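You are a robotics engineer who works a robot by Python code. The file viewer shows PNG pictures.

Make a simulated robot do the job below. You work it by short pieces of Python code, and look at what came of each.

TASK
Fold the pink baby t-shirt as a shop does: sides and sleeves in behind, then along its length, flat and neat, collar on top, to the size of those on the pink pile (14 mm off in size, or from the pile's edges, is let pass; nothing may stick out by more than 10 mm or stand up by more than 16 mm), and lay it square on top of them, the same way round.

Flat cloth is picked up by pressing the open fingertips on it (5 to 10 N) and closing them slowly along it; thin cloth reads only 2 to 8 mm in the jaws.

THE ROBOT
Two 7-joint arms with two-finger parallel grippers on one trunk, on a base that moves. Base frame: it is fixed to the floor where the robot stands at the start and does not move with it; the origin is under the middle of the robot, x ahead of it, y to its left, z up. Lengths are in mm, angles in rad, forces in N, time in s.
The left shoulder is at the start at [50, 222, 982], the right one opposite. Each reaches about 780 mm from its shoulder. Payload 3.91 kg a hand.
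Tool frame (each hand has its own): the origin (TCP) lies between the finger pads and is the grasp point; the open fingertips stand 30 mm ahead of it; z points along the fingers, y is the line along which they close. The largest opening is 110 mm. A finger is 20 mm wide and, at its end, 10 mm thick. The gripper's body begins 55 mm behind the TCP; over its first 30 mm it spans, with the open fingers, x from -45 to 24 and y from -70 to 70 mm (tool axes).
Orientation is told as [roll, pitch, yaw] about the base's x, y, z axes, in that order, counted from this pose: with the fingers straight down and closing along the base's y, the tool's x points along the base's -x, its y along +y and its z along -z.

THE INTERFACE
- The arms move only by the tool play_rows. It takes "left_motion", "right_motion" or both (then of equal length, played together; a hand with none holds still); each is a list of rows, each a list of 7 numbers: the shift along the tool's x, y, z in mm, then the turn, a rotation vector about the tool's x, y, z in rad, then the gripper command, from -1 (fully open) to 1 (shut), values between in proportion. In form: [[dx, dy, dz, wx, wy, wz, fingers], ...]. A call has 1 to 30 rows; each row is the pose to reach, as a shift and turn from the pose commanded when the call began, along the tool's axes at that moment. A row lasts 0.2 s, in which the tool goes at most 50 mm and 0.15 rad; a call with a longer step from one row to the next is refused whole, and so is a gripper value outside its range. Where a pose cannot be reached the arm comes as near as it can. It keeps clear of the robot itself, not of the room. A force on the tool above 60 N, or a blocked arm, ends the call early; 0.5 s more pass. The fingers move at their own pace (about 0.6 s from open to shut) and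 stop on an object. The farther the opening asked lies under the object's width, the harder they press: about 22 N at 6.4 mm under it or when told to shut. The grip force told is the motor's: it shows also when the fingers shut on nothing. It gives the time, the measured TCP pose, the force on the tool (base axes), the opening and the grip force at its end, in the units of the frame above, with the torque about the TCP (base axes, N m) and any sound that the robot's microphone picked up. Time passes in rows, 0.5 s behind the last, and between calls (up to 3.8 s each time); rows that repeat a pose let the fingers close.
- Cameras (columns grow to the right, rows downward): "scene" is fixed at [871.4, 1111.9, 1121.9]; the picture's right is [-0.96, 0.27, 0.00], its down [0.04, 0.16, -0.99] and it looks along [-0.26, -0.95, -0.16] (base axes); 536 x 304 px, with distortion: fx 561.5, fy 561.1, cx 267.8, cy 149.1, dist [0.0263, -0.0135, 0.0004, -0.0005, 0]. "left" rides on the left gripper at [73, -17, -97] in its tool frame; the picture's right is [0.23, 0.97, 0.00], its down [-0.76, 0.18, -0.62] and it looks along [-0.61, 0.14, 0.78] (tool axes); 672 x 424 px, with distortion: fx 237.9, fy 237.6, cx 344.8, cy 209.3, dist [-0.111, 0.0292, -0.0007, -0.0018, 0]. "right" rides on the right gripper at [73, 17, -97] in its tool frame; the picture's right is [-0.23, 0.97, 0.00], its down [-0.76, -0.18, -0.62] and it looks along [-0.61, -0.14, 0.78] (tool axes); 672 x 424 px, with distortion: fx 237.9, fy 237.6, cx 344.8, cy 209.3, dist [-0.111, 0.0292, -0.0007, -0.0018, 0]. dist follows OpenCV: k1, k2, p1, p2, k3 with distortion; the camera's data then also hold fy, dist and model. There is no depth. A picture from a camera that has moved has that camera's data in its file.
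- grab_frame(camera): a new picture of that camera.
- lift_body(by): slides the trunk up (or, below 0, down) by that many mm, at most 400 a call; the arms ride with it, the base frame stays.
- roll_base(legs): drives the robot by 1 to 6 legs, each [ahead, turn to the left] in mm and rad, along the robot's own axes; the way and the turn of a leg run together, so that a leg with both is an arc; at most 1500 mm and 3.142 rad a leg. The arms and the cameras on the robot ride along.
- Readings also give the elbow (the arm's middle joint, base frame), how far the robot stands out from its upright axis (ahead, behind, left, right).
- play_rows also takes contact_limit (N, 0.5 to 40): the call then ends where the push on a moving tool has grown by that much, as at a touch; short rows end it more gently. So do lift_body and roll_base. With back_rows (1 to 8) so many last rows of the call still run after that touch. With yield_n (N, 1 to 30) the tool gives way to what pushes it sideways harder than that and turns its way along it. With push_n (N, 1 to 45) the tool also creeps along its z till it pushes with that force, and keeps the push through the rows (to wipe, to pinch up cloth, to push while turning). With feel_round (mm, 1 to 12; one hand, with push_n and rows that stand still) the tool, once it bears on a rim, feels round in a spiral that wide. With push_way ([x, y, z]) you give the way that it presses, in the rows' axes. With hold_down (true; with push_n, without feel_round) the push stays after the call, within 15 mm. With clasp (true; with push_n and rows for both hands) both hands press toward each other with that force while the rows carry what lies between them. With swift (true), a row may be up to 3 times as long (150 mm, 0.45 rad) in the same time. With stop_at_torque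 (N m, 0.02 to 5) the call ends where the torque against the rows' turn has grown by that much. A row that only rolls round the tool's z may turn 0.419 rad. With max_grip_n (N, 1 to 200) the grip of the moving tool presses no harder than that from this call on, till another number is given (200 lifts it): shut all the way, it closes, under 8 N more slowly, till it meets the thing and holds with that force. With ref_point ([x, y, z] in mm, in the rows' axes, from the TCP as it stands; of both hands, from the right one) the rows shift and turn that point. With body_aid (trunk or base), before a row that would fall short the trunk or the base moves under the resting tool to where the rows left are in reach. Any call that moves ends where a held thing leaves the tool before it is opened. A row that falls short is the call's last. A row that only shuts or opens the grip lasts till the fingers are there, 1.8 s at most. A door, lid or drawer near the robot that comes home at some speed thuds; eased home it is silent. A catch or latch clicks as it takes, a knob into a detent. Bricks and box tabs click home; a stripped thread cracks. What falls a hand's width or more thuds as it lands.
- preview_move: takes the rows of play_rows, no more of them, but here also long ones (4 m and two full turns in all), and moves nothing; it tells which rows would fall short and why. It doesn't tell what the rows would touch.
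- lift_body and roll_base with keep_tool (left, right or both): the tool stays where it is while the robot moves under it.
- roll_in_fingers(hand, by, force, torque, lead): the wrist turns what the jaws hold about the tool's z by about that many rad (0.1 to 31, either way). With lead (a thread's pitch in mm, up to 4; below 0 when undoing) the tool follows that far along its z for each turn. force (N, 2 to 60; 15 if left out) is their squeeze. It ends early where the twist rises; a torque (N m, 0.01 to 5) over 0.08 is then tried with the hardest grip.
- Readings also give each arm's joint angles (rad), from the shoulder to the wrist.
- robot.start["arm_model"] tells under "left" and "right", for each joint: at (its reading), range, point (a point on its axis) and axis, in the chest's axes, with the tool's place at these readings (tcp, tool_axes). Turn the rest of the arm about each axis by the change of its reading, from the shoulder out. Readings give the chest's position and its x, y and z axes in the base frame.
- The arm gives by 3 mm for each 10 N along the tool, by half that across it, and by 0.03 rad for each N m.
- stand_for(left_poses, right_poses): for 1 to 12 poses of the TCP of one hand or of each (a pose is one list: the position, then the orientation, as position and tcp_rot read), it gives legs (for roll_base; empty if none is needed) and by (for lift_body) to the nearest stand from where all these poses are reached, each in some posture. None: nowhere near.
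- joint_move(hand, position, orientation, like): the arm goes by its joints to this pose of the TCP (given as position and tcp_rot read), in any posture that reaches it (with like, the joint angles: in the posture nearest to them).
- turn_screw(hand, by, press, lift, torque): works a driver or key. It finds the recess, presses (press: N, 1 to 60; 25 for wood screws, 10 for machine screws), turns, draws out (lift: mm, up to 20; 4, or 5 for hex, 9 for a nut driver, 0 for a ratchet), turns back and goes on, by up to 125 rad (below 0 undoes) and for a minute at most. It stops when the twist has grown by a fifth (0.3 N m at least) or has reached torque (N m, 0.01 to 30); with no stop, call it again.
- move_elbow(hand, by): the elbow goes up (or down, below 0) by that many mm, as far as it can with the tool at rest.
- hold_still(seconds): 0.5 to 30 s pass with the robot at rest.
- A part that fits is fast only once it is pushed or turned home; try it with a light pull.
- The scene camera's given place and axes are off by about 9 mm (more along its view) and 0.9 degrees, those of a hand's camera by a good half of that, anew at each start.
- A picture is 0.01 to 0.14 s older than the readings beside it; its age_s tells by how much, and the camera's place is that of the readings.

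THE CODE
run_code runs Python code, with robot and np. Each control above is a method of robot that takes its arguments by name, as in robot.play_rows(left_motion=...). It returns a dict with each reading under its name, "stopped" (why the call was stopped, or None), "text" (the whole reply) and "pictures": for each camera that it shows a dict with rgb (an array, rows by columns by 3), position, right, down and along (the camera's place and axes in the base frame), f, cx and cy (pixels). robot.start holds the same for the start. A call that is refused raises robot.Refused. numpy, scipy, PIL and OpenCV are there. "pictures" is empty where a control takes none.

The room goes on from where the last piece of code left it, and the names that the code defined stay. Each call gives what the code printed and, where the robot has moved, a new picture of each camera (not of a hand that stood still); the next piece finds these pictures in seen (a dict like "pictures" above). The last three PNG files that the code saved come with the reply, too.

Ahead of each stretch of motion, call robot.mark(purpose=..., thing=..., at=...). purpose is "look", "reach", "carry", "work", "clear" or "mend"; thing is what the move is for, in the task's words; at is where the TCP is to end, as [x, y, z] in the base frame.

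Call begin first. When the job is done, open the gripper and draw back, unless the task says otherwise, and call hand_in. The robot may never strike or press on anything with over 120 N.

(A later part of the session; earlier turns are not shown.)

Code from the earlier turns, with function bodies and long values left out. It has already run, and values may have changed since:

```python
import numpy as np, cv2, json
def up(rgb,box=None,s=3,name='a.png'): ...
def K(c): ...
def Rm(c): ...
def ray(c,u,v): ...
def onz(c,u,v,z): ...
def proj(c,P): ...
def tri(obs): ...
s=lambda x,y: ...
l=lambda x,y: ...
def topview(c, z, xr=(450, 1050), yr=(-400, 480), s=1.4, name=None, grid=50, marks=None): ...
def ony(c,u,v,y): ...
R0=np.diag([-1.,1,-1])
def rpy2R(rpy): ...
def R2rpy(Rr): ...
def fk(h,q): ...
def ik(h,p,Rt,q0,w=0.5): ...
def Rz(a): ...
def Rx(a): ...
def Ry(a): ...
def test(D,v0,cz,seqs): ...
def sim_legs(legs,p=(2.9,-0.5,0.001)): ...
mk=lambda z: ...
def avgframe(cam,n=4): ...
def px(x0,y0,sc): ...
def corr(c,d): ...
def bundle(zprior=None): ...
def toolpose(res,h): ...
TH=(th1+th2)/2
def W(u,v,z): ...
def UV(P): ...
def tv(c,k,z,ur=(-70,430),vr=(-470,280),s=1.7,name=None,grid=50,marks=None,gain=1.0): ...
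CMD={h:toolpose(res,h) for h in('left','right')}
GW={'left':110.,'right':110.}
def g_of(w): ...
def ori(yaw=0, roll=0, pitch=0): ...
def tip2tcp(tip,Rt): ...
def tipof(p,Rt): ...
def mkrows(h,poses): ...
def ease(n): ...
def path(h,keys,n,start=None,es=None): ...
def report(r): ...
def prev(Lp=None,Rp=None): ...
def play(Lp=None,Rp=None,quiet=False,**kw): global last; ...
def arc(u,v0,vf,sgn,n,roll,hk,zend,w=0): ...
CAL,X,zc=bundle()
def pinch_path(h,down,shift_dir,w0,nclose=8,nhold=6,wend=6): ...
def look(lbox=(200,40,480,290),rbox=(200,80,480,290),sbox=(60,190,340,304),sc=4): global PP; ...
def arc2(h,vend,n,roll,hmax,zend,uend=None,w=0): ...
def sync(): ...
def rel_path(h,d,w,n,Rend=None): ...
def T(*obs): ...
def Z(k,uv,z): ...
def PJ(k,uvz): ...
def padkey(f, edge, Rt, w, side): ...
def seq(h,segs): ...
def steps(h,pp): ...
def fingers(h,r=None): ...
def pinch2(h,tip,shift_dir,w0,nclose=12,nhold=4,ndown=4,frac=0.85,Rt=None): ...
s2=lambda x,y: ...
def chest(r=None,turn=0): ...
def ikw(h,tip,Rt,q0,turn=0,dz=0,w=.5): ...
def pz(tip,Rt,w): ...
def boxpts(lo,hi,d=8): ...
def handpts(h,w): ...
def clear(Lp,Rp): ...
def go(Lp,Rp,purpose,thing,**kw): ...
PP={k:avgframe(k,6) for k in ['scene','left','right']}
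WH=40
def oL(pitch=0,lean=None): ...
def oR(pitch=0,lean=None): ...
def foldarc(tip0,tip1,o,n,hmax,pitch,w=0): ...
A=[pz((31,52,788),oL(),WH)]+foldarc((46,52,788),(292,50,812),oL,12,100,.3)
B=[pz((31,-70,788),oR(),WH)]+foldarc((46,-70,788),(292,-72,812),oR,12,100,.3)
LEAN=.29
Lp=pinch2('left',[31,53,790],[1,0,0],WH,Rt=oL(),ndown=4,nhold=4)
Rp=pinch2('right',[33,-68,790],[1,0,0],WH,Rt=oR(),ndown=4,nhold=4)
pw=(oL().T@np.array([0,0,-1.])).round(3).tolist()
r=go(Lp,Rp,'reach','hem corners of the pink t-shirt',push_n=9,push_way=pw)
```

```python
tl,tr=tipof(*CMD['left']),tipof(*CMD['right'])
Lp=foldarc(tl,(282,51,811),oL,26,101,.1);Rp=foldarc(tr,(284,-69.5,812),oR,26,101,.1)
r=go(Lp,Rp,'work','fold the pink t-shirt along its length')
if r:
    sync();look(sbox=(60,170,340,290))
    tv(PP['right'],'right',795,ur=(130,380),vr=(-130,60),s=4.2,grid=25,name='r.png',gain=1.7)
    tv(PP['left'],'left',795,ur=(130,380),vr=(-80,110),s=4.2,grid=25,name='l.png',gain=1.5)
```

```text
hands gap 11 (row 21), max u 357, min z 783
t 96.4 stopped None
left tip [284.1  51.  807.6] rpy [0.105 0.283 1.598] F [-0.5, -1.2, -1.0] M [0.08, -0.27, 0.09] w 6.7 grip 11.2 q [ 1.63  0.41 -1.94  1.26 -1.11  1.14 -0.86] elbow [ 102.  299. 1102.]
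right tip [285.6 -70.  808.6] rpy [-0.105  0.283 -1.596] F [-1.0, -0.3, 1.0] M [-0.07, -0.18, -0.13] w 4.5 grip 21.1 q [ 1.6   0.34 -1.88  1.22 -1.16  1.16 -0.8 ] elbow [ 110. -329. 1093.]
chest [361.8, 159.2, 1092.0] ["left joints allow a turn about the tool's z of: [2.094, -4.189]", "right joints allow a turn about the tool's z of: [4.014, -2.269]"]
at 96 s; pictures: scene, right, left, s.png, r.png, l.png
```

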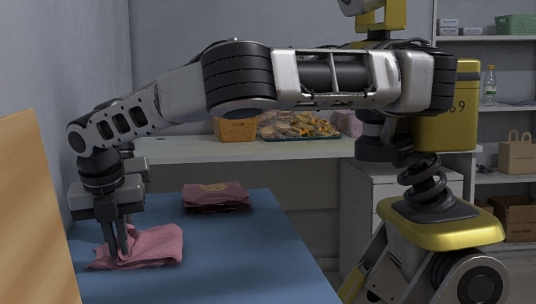

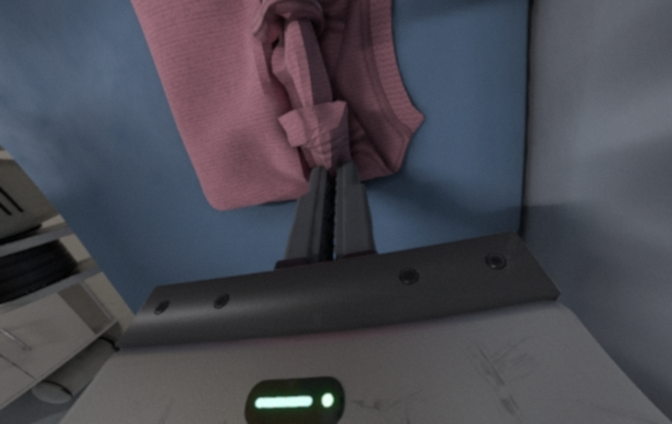

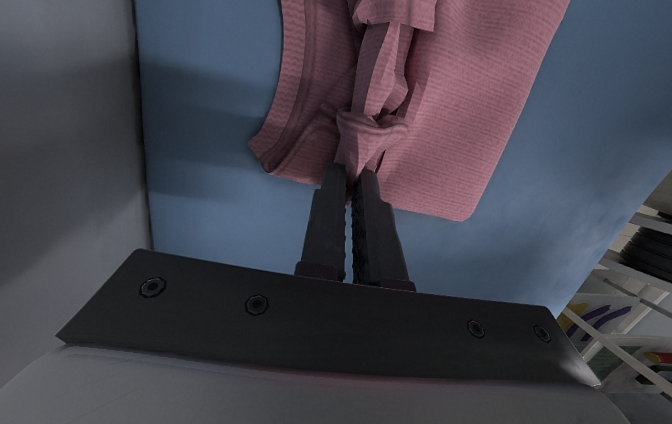

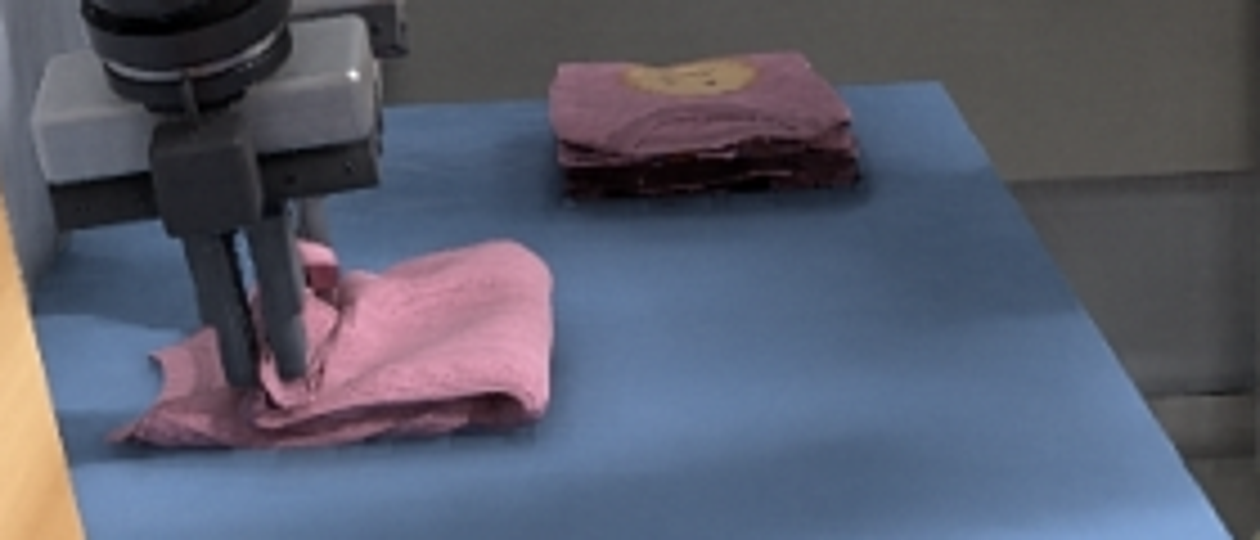

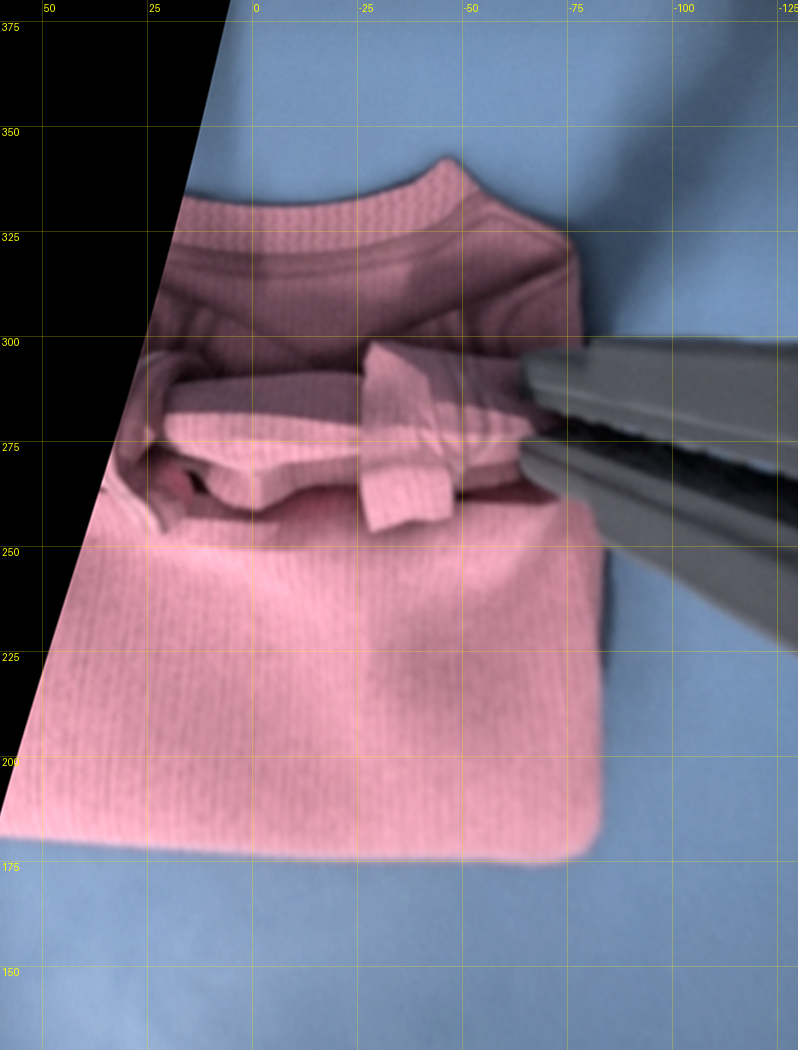

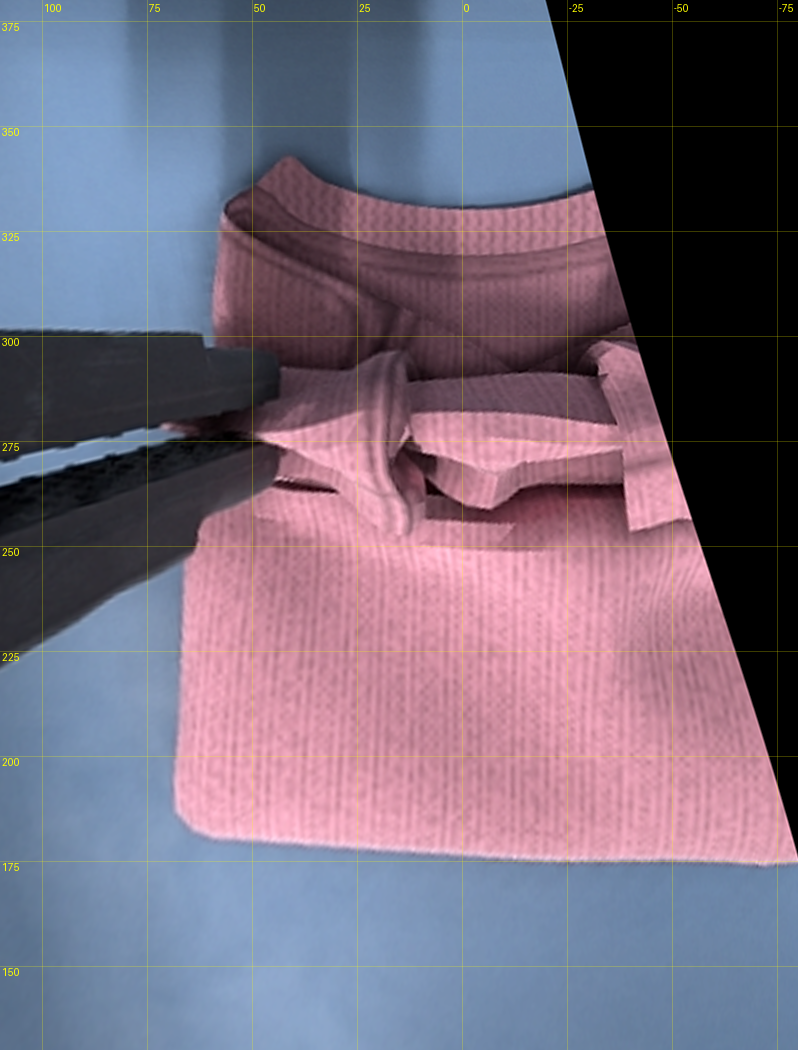

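```python
PP={k:avgframe(k,8) for k in ['scene','left','right']}
up(np.clip(PP['scene']['rgb']*1.7,0,255),(75,210,195,280),10,'s.png')
def onv(k,uv,v):
    c=corr(PP[k],CAL[k]);d=Rz(TH).T@ray(c,*uv);o=UV(c['position']);return (o+d*(v-o[1])/d[1]).round(1)
s1=px(60,170,4.5)
print('nose L',onv('scene',s1(550,400),62),'nose top',onv('scene',s1(525,392),62),'nose bottom',onv('scene',s1(530,423),62),'nose R',onv('scene',s1(551,275),-76),'top R',onv('scene',s1(505,240),-74))
print('colL',T(('scene',s1(107,441)),('left',(248.3,143.5))),'colR',T(('scene',s1(150,355)),('right',(425,118))))
for k in('left','right'): print(k,UV(corr(PP[k],CAL[k])['position']).round(1))
print('flap corner',T(('left',(434,29)),('right',(278.5,118))))
```

```text
nose L [182.1  62.  789.1] nose top [191.2  62.  792.9] nose bottom [189.9  62.  780.5] nose R [182.  -76.  795.2] top R [200.7 -74.  812.5]
colL (array([346.1,  44.7, 778.7]), [[0.4, 0.0], [-0.9, -0.0]]) colR (array([345.3, -48.4, 780.2]), [[0.0, 0.0], [0.1, -0.0]])
left [314.3  16.1 937.2]
right [319.8 -36.  946.9]
flap corner (array([265.7, -29.8, 823.1]), [[-1.0, -0.2], [-0.8, 0.2]])
at 96 s; pictures: s.png
```

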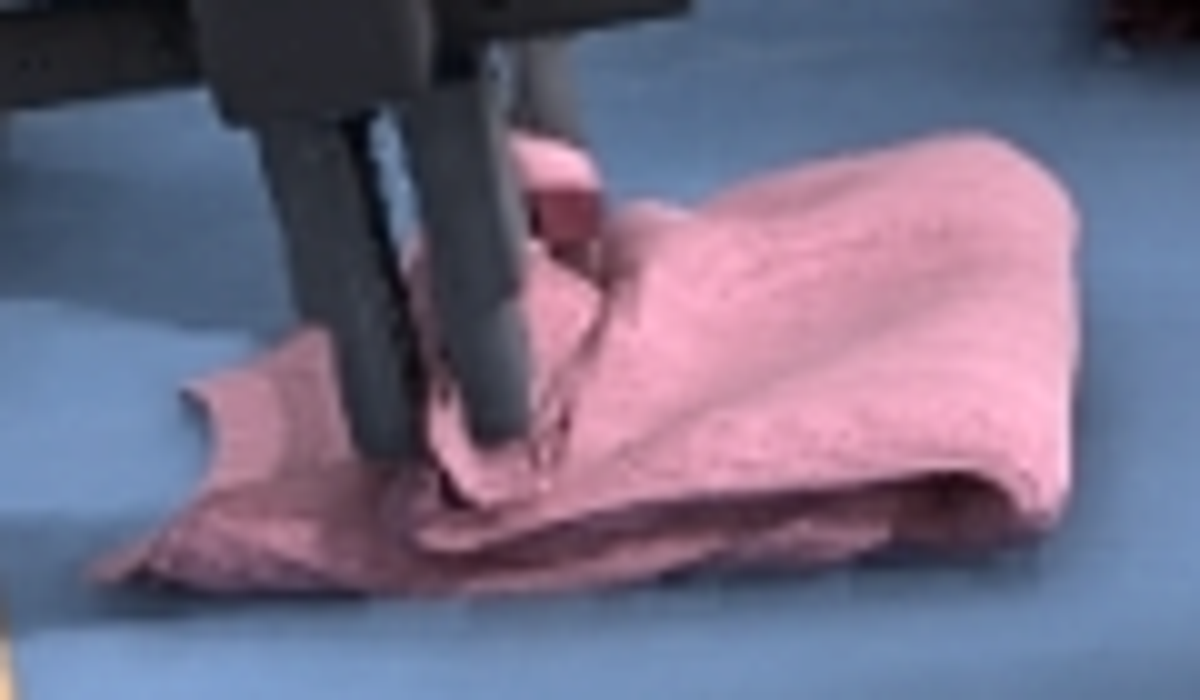

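```python
Lp=path('left',[(.3,[274,51,818],oL(.13),0),(.65,[257,51,818],oL(.16),0),(1,[263,51,805],oL(.14),0)],12)
Rp=path('right',[(.3,[276,-69.5,819],oR(.13),0),(.65,[259,-69.5,819],oR(.16),0),(1,[266,-69.5,806],oR(.14),0)],12)
r=go(Lp,Rp,'work','fold the pink t-shirt to the length of the pile')
if r:
    sync();PP={k:avgframe(k,6) for k in ['scene','left','right']}
    up(np.clip(PP['scene']['rgb']*1.7,0,255),(75,210,205,280),10,'s.png')
    tv(PP['right'],'right',800,ur=(130,380),vr=(-130,60),s=4.2,grid=25,name='r.png',gain=1.7)
    tv(PP['left'],'left',800,ur=(130,380),vr=(-80,110),s=4.2,grid=25,name='l.png',gain=1.5)
```

```text
hands gap 10 (row 1), max u 358, min z 800
t 99.1 stopped None
left tip [262.9  51.4 805.7] rpy [0.15  0.284 1.617] F [-1.6, 0.1, 0.2] M [-0.11, -0.29, 0.28] w 6.7 grip 11.8 q [ 1.63  0.44 -1.94  1.33 -1.11  1.14 -0.81] elbow [  99.  308. 1102.]
right tip [265.9 -69.3 806.3] rpy [-0.148  0.29  -1.617] F [-0.9, 1.7, 0.5] M [-0.26, -0.02, 0.05] w 4.5 grip 22.1 q [ 1.59  0.37 -1.87  1.28 -1.15  1.17 -0.76] elbow [ 106. -337. 1092.]
chest [361.8, 159.2, 1092.0] ["left joints allow a turn about the tool's z of: [2.269, -4.014]", "right joints allow a turn about the tool's z of: [4.014, -2.269]"]
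at 102 s; pictures: scene, right, left, s.png, r.png, l.png
```

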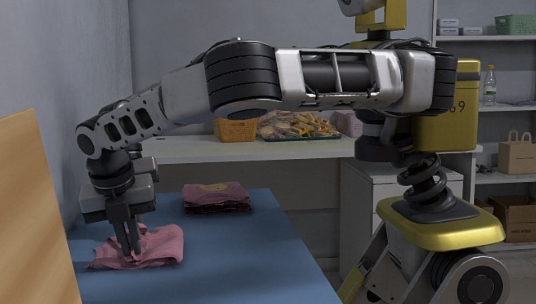

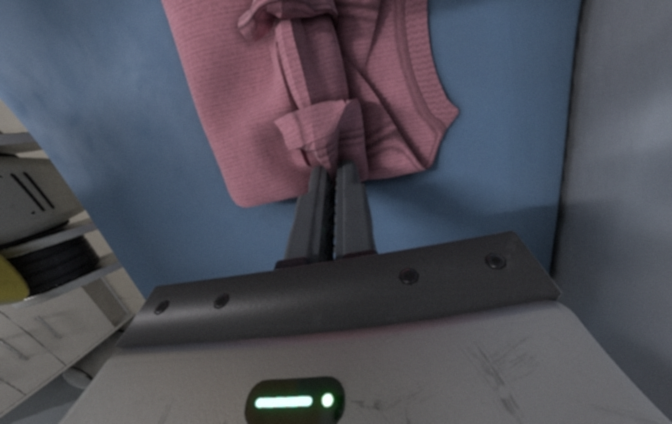

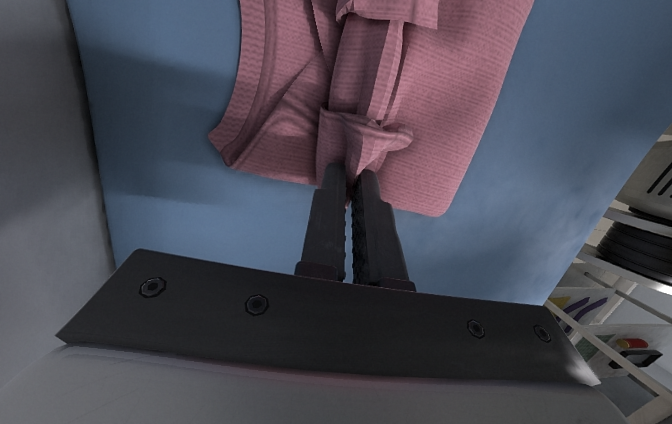

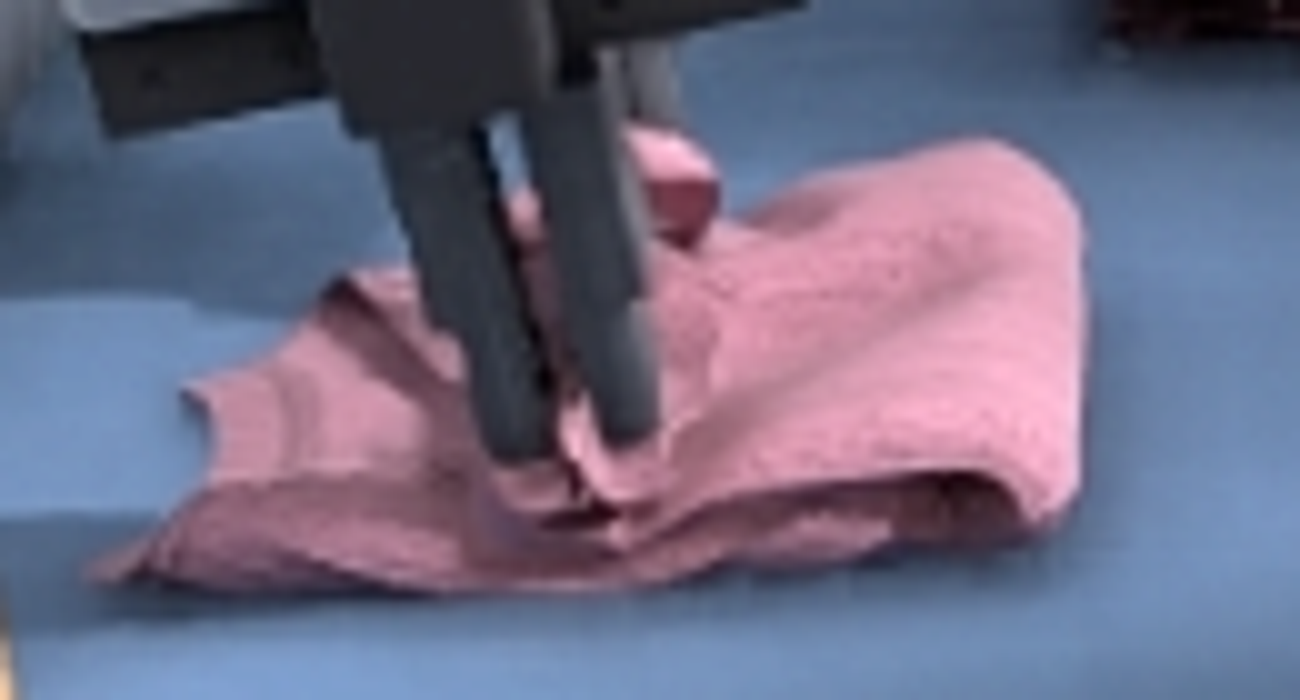

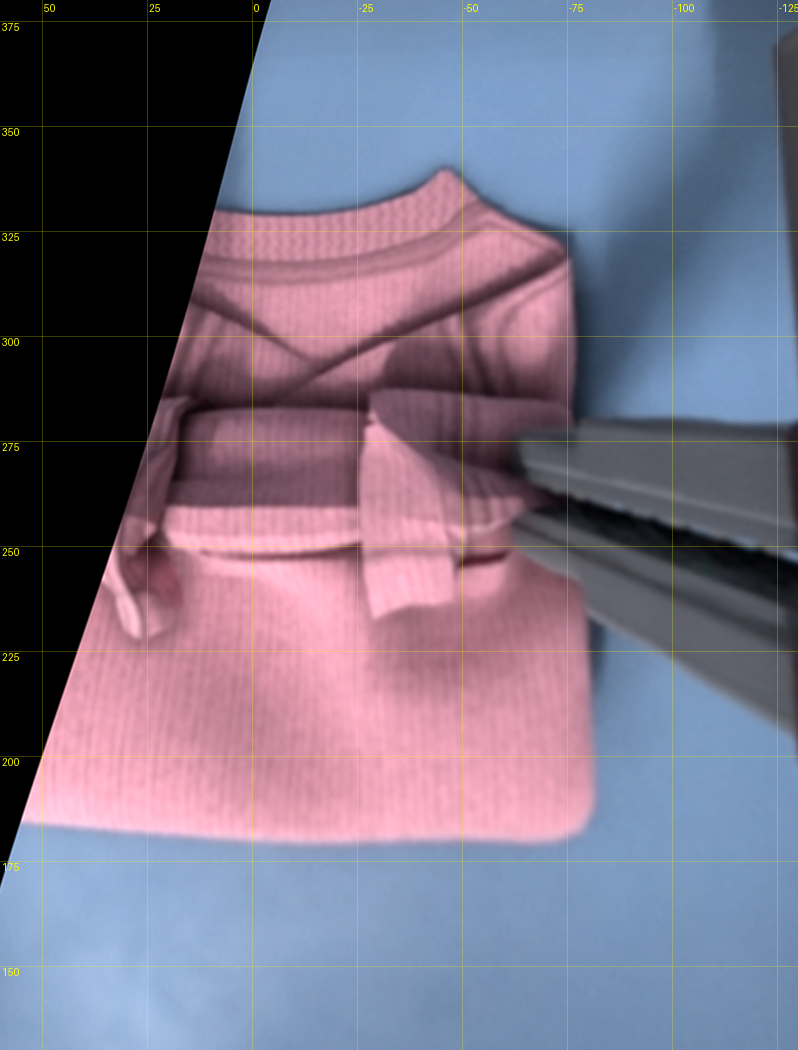

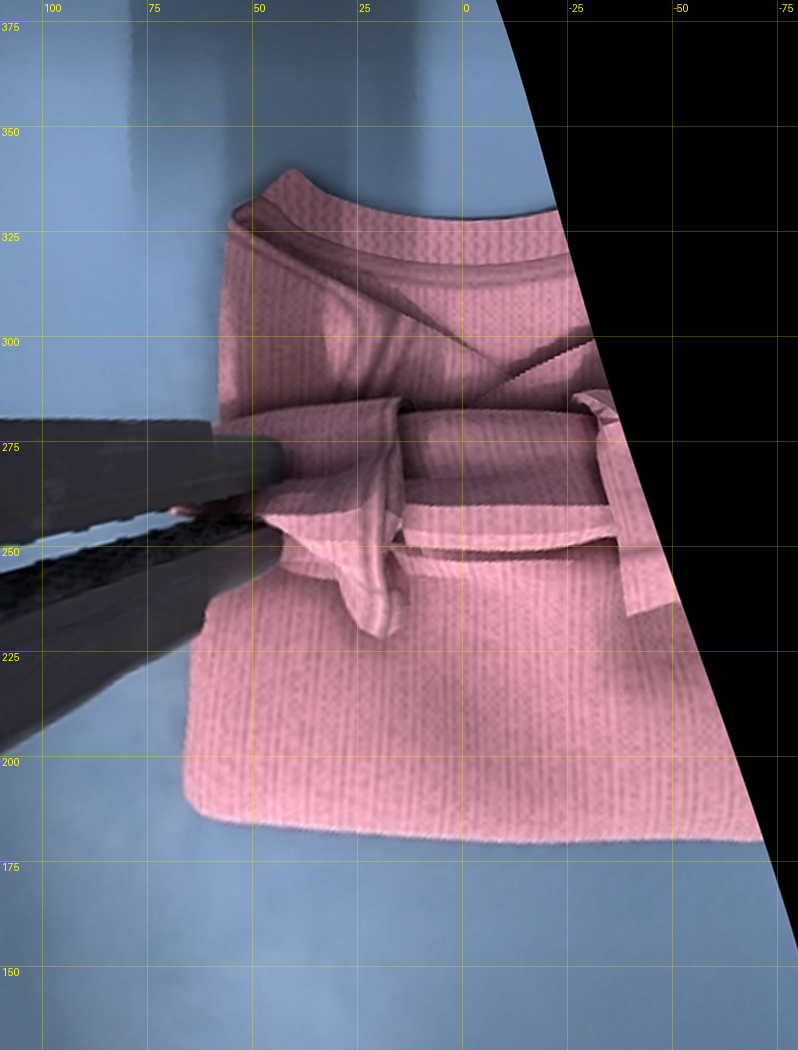

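```python
def relay(h,o,v,du):
    back=[(.2,[268+du,v,850],o(.12),0),(.5,[228+du,v,897],o(.08),0),(.75,[170+du,v,905],o(.04),0),(1,[116+du,v,882],o(0),0)]
    fwd=[(.25,[160+du,v,893],o(.03),0),(.5,[208+du,v,880],o(.07),0),(.75,[246+du,v,845],o(.11),0),(1,[264+du,v,807],o(.14),0)]
    return seq(h,[(back,14),(fwd,16)])
Lp=relay('left',oL,51.5,-1);Rp=relay('right',oR,-70,2)
print(steps('left',Lp),steps('right',Rp))
r=go(Lp,Rp,'mend','length fold of the pink t-shirt, which came out short')
if r:
    sync();PP={k:avgframe(k,6) for k in ['scene','left','right']}
    up(np.clip(PP['scene']['rgb']*1.7,0,255),(75,210,205,280),10,'s.png')
    tv(PP['right'],'right',800,ur=(130,380),vr=(-130,60),s=4.2,grid=25,name='r.png',gain=1.7)
    tv(PP['left'],'left',800,ur=(130,380),vr=(-80,110),s=4.2,grid=25,name='l.png',gain=1.5)
```

```text
(np.float64(26.1), np.float64(0.017)) (np.float64(26.1), np.float64(0.017))
hands gap 12 (row 1), max u 346, min z 802
t 108.2 stopped None
left tip [263.1  50.9 806. ] rpy [0.138 0.291 1.605] F [-1.1, -0.3, -0.2] M [-0.02, -0.19, 0.2] w 6.6 grip 11.4 q [ 1.64  0.44 -1.95  1.34 -1.1   1.12 -0.82] elbow [  97.  309. 1104.]
right tip [265.9 -70.2 806.6] rpy [-0.145  0.286 -1.615] F [0.0, 0.3, -1.3] M [-0.04, 0.05, -0.06] w 4.5 grip 22.2 q [ 1.59  0.38 -1.87  1.29 -1.15  1.17 -0.75] elbow [ 107. -338. 1092.]
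chest [361.9, 159.2, 1091.3] ["left joints allow a turn about the tool's z of: [2.269, -4.189]", "right joints allow a turn about the tool's z of: [4.014, -2.269]"]
at 108 s; pictures: scene, s.png, r.png, l.png
```

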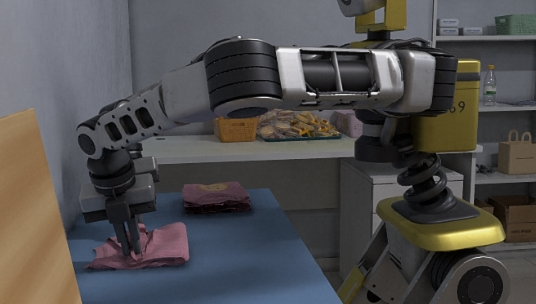

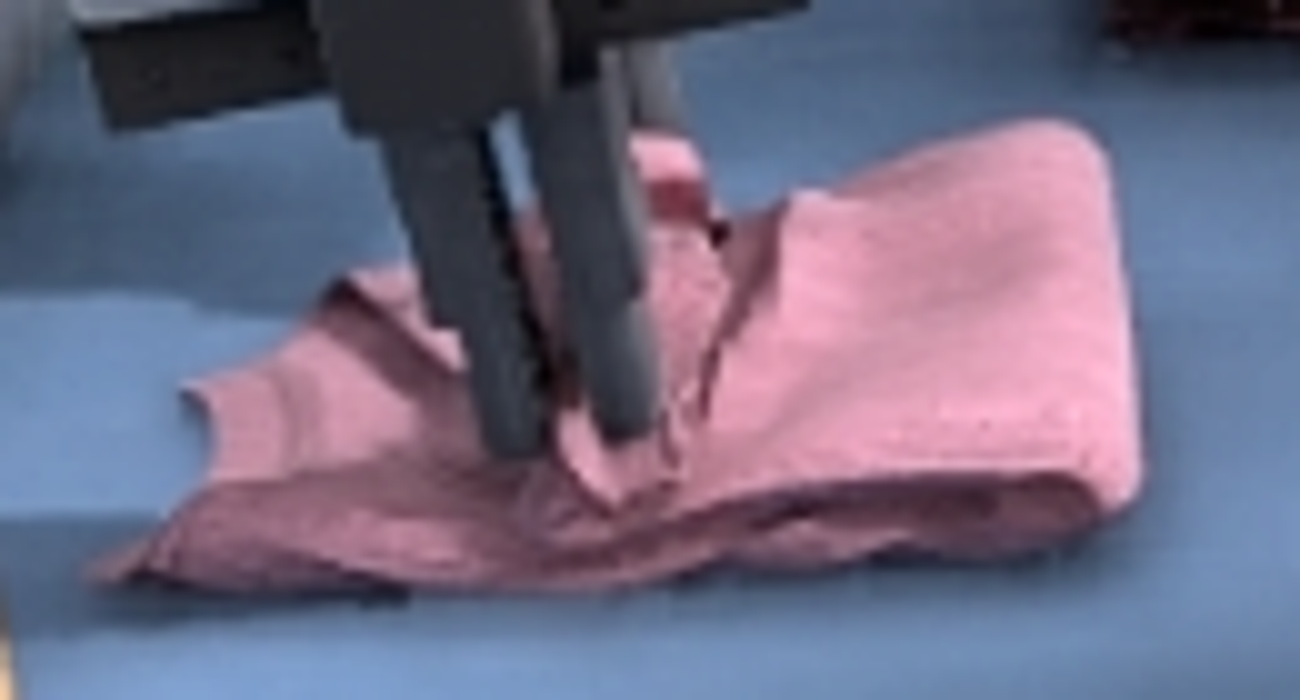

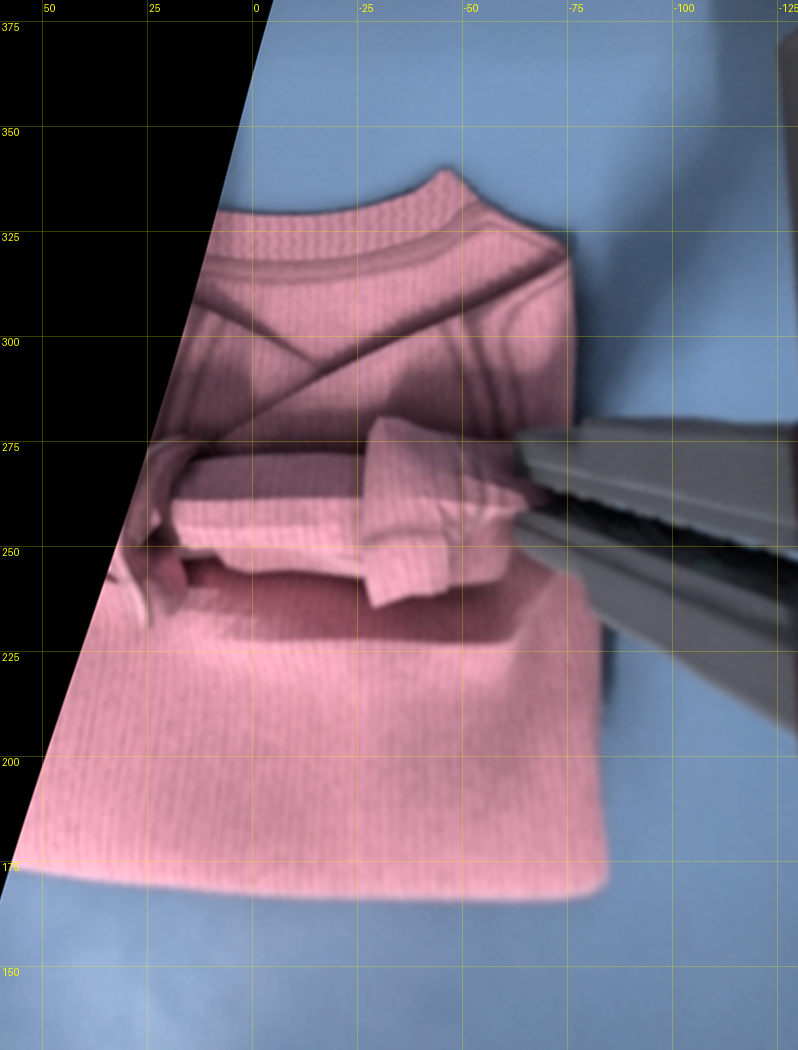

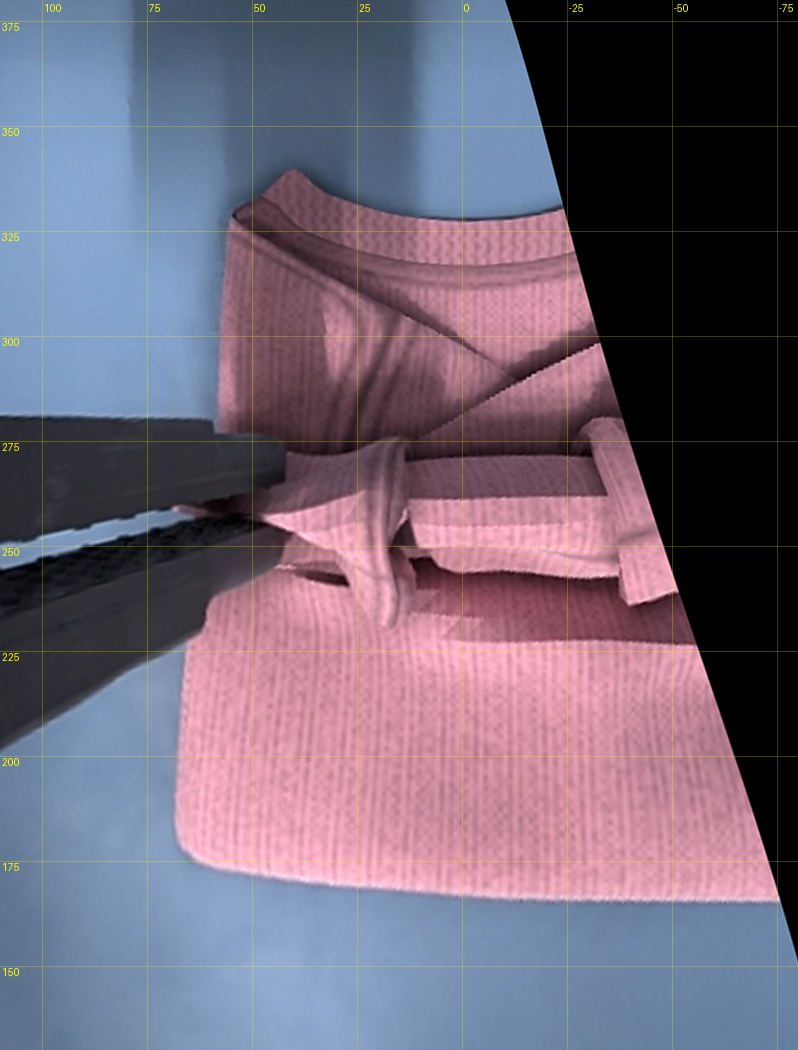

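```python
GW['left']=7;GW['right']=5
Lp=rel_path('left',[10,0,11],32,6,Rend=oL(0));Rp=rel_path('right',[10,0,12],32,6,Rend=oR(0))
r=go(Lp,Rp,'clear','hem of the pink t-shirt')
if r:
    sync();PP={k:avgframe(k,6) for k in ['scene','left','right']}
    up(np.clip(PP['scene']['rgb']*1.7,0,255),(75,210,205,280),10,'s.png')
    up(np.clip(PP['left']['rgb']*1.5,0,255),(210,0,490,240),4.5,'l.png');up(np.clip(PP['right']['rgb']*1.6,0,255),(200,0,480,240),4.5,'r.png')
```

```text
hands gap 12 (row 6), max u 343, min z 802
t 110.0 stopped None
left tip [273.2  51.  817.3] rpy [-0.002  0.29   1.572] F [-0.8, -0.2, -1.5] M [-0.05, -0.27, 0.09] w 32.6 grip 0.1 q [ 1.7   0.48 -1.98  1.46 -1.21  1.02 -0.73] elbow [  92.  321. 1118.]
right tip [276.  -69.3 819.1] rpy [ 0.004  0.29  -1.568] F [-2.0, 0.8, -0.3] M [-0.11, -0.06, -0.27] w 33.0 grip 0.0 q [ 1.65  0.42 -1.89  1.41 -1.27  1.06 -0.68] elbow [ 102. -350. 1106.]
chest [361.9, 159.3, 1091.3] ["left joints allow a turn about the tool's z of: [2.269, -4.014]", "right joints allow a turn about the tool's z of: [4.014, -2.269]"]
at 110 s; pictures: scene, right, left, s.png, l.png, r.png
```

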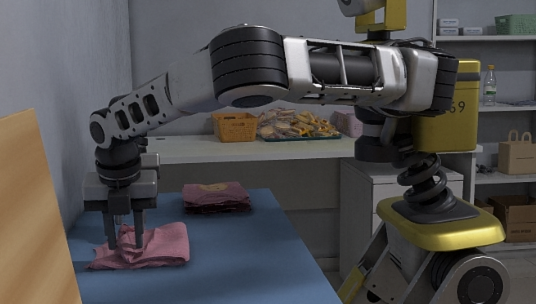

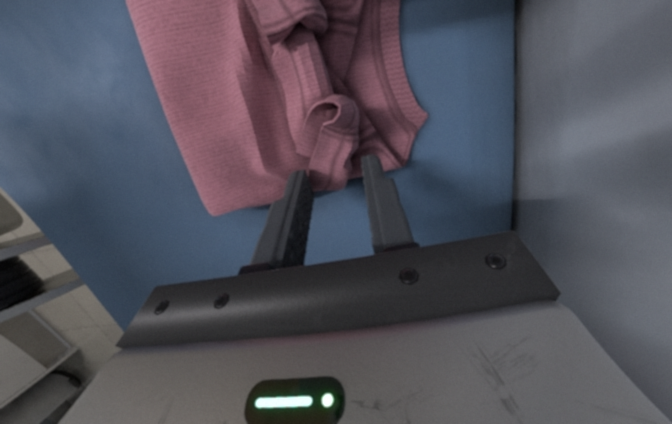

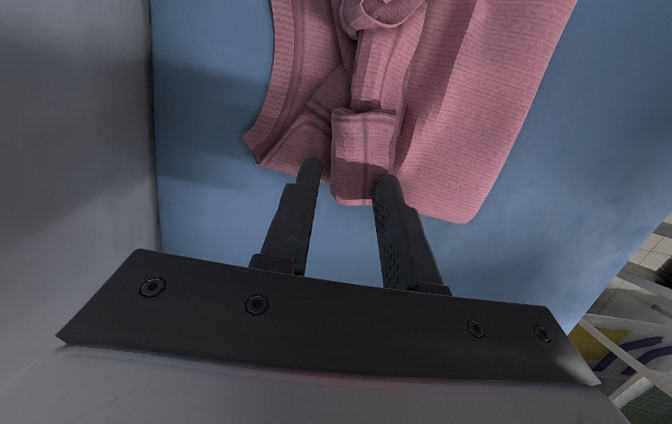

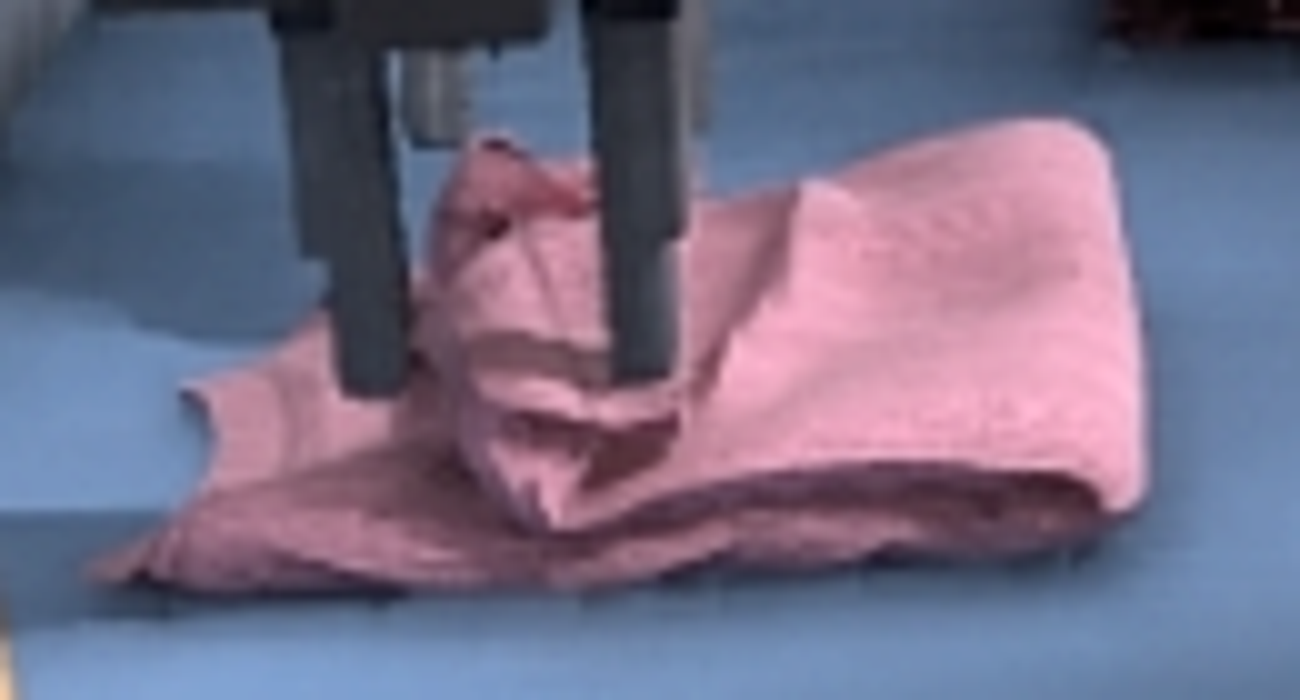

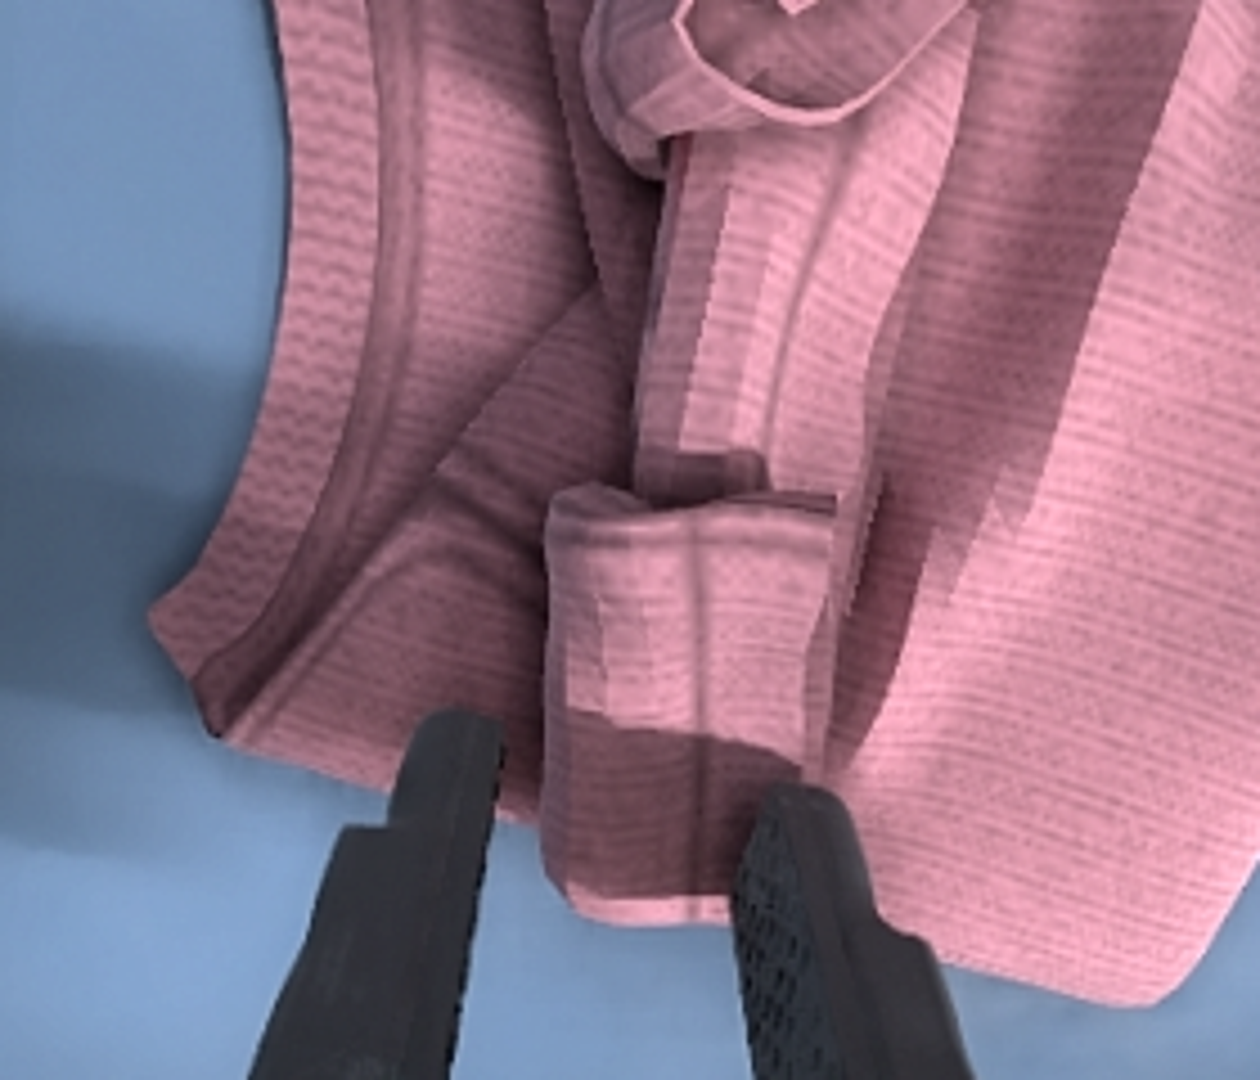

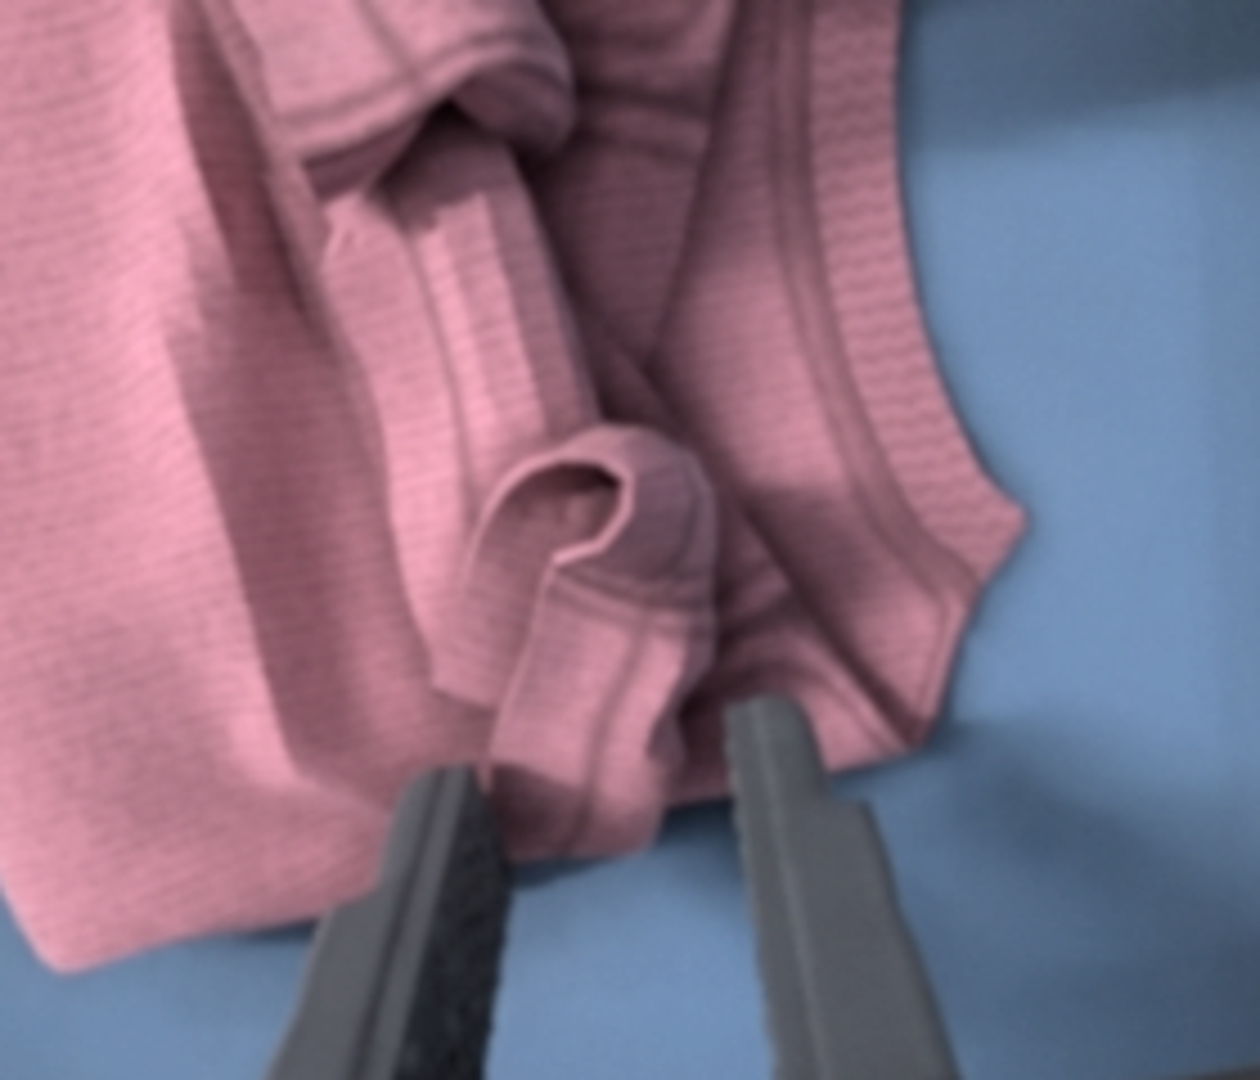

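```python
a=px(210,0,4.5);b=px(200,0,4.5);s1=px(75,210,10)
print('L flap seam corner',T(('left',a(835,520)),('right',b(300,160))))
print('L flap crest',T(('left',a(560,500)),('right',b(560,140))))
print('centre hem edge',T(('left',a(868,375)),('right',b(385,420))))
print('R seam',T(('left',a(792,12)),('right',b(555,565))))
print('L outer corner',onv('scene',s1(690,415),64),onv('scene',s1(580,420),64),'crest',onv('scene',s1(465,420),60),'valley',onv('scene',s1(550,530),64),'top edge',onv('scene',s1(700,490),64),onv('scene',s1(800,465),64))
for z in(795,800,805,810,815):
    print(z,'L edge',Z('left',a(828,750),z),'crest',Z('left',a(545,750),z),'| R edge',Z('right',b(492,760),z),Z('right',b(435,685),z),'crest',Z('right',b(660,800),z),'wrinkle',Z('scene',s1(810,180),z))
```

```text
L flap seam corner (array([259.8,  10. , 828.8]), [[-0.6, -0.1], [-0.6, 0.2]])
L flap crest (array([287.4,  14.2, 798.6]), [[1.7, 0.1], [1.6, -0.7]])
centre hem edge (array([250.4, -12.4, 787.4]), [[-0.7, -0.1], [-0.7, 0.2]])
R seam (array([275.7, -38.4, 820.2]), [[0.2, 0.0], [0.1, -0.0]])
L outer corner [244.7  64.  807.4] [262.6  64.  807.8] crest [281.7  60.  807.8] valley [268.5  64.  789. ] top edge [243.7  64.  794.2] [227.1  64.  797.4]
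795 L edge [242.5  39.4 795. ] crest [283.3  48.4 795. ] | R edge [254.8 -65.3 795. ] [249.2 -52.  795. ] crest [279.4 -77.1 795. ] wrinkle [ 234.  -108.3  795. ]
800 L edge [244.   38.6 800. ] crest [283.5  47.4 800. ] | R edge [256.  -64.4 800. ] [250.7 -51.5 800. ] crest [279.9 -75.9 800. ] wrinkle [232.9 -91.7 800. ]
805 L edge [245.6  37.9 805. ] crest [283.8  46.4 805. ] | R edge [257.3 -63.5 805. ] [252.1 -51.  805. ] crest [280.4 -74.6 805. ] wrinkle [231.9 -75.1 805. ]
810 L edge [247.1  37.2 810. ] crest [284.   45.3 810. ] | R edge [258.5 -62.6 810. ] [253.5 -50.5 810. ] crest [280.9 -73.4 810. ] wrinkle [230.9 -58.5 810. ]
815 L edge [248.7  36.4 815. ] crest [284.2  44.3 815. ] | R edge [259.8 -61.8 815. ] [254.9 -50.1 815. ] crest [281.4 -72.2 815. ] wrinkle [229.8 -41.9 815. ]
at 110 s; pictures: none, as the robot has not moved
```

```python
def hemsweep(h,o,side,u0,v,z0):
    A=o(-.3,.32)
    return seq(h,[([padkey(.6,[u0+1,v,823],o(-.18,.31),56,side),padkey(1,[u0,v,z0],A,64,side)],9),
                  ([padkey(.45,[290,v,803],A,64,side),padkey(.65,[314,v,801.5],A,60,side),padkey(.88,[340,v,801],A,36,side),padkey(1,[346,v,812],A,32,side)],19)])
Lp=hemsweep('left',oL,1,237,48,802.5);Rp=hemsweep('right',oR,-1,246,-66,803)
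print(steps('left',Lp),steps('right',Rp))
r=go(Lp,Rp,'work','smooth the hem of the pink t-shirt flat')
if r:
    sync();PP={k:avgframe(k,6) for k in ['scene','left','right']}
    up(np.clip(PP['scene']['rgb']*1.7,0,255),(75,210,205,280),10,'s.png')
    tv(PP['right'],'right',797,ur=(130,380),vr=(-130,60),s=4.2,grid=25,name='r.png',gain=1.7)
    tv(PP['left'],'left',797,ur=(130,380),vr=(-80,110),s=4.2,grid=25,name='l.png',gain=1.5)
```

```text
(np.float64(9.4), np.float64(0.05)) (np.float64(9.3), np.float64(0.049))
hands gap 10 (row 4), max u 397, min z 793
t 116.0 stopped None
left tip [361.1  47.9 816.7] rpy [-0.306  0.309  1.474] F [0.1, 0.1, -1.5] M [-0.09, -0.25, -0.04] w 32.6 grip 0.1 q [ 1.65  0.42 -1.98  1.29 -1.36  0.81 -0.82] elbow [ 100.  304. 1107.]
right tip [361.  -66.  815.8] rpy [ 0.309  0.309 -1.474] F [-2.2, 1.1, -0.5] M [-0.12, -0.16, -0.26] w 32.6 grip 0.1 q [ 1.61  0.36 -1.92  1.26 -1.44  0.84 -0.74] elbow [ 107. -334. 1097.]
chest [361.8, 159.2, 1091.7] ["left joints allow a turn about the tool's z of: [2.094, -4.014]", "right joints allow a turn about the tool's z of: [3.84, -2.269]"]
at 116 s; pictures: scene, right, left, s.png, r.png, l.png
```

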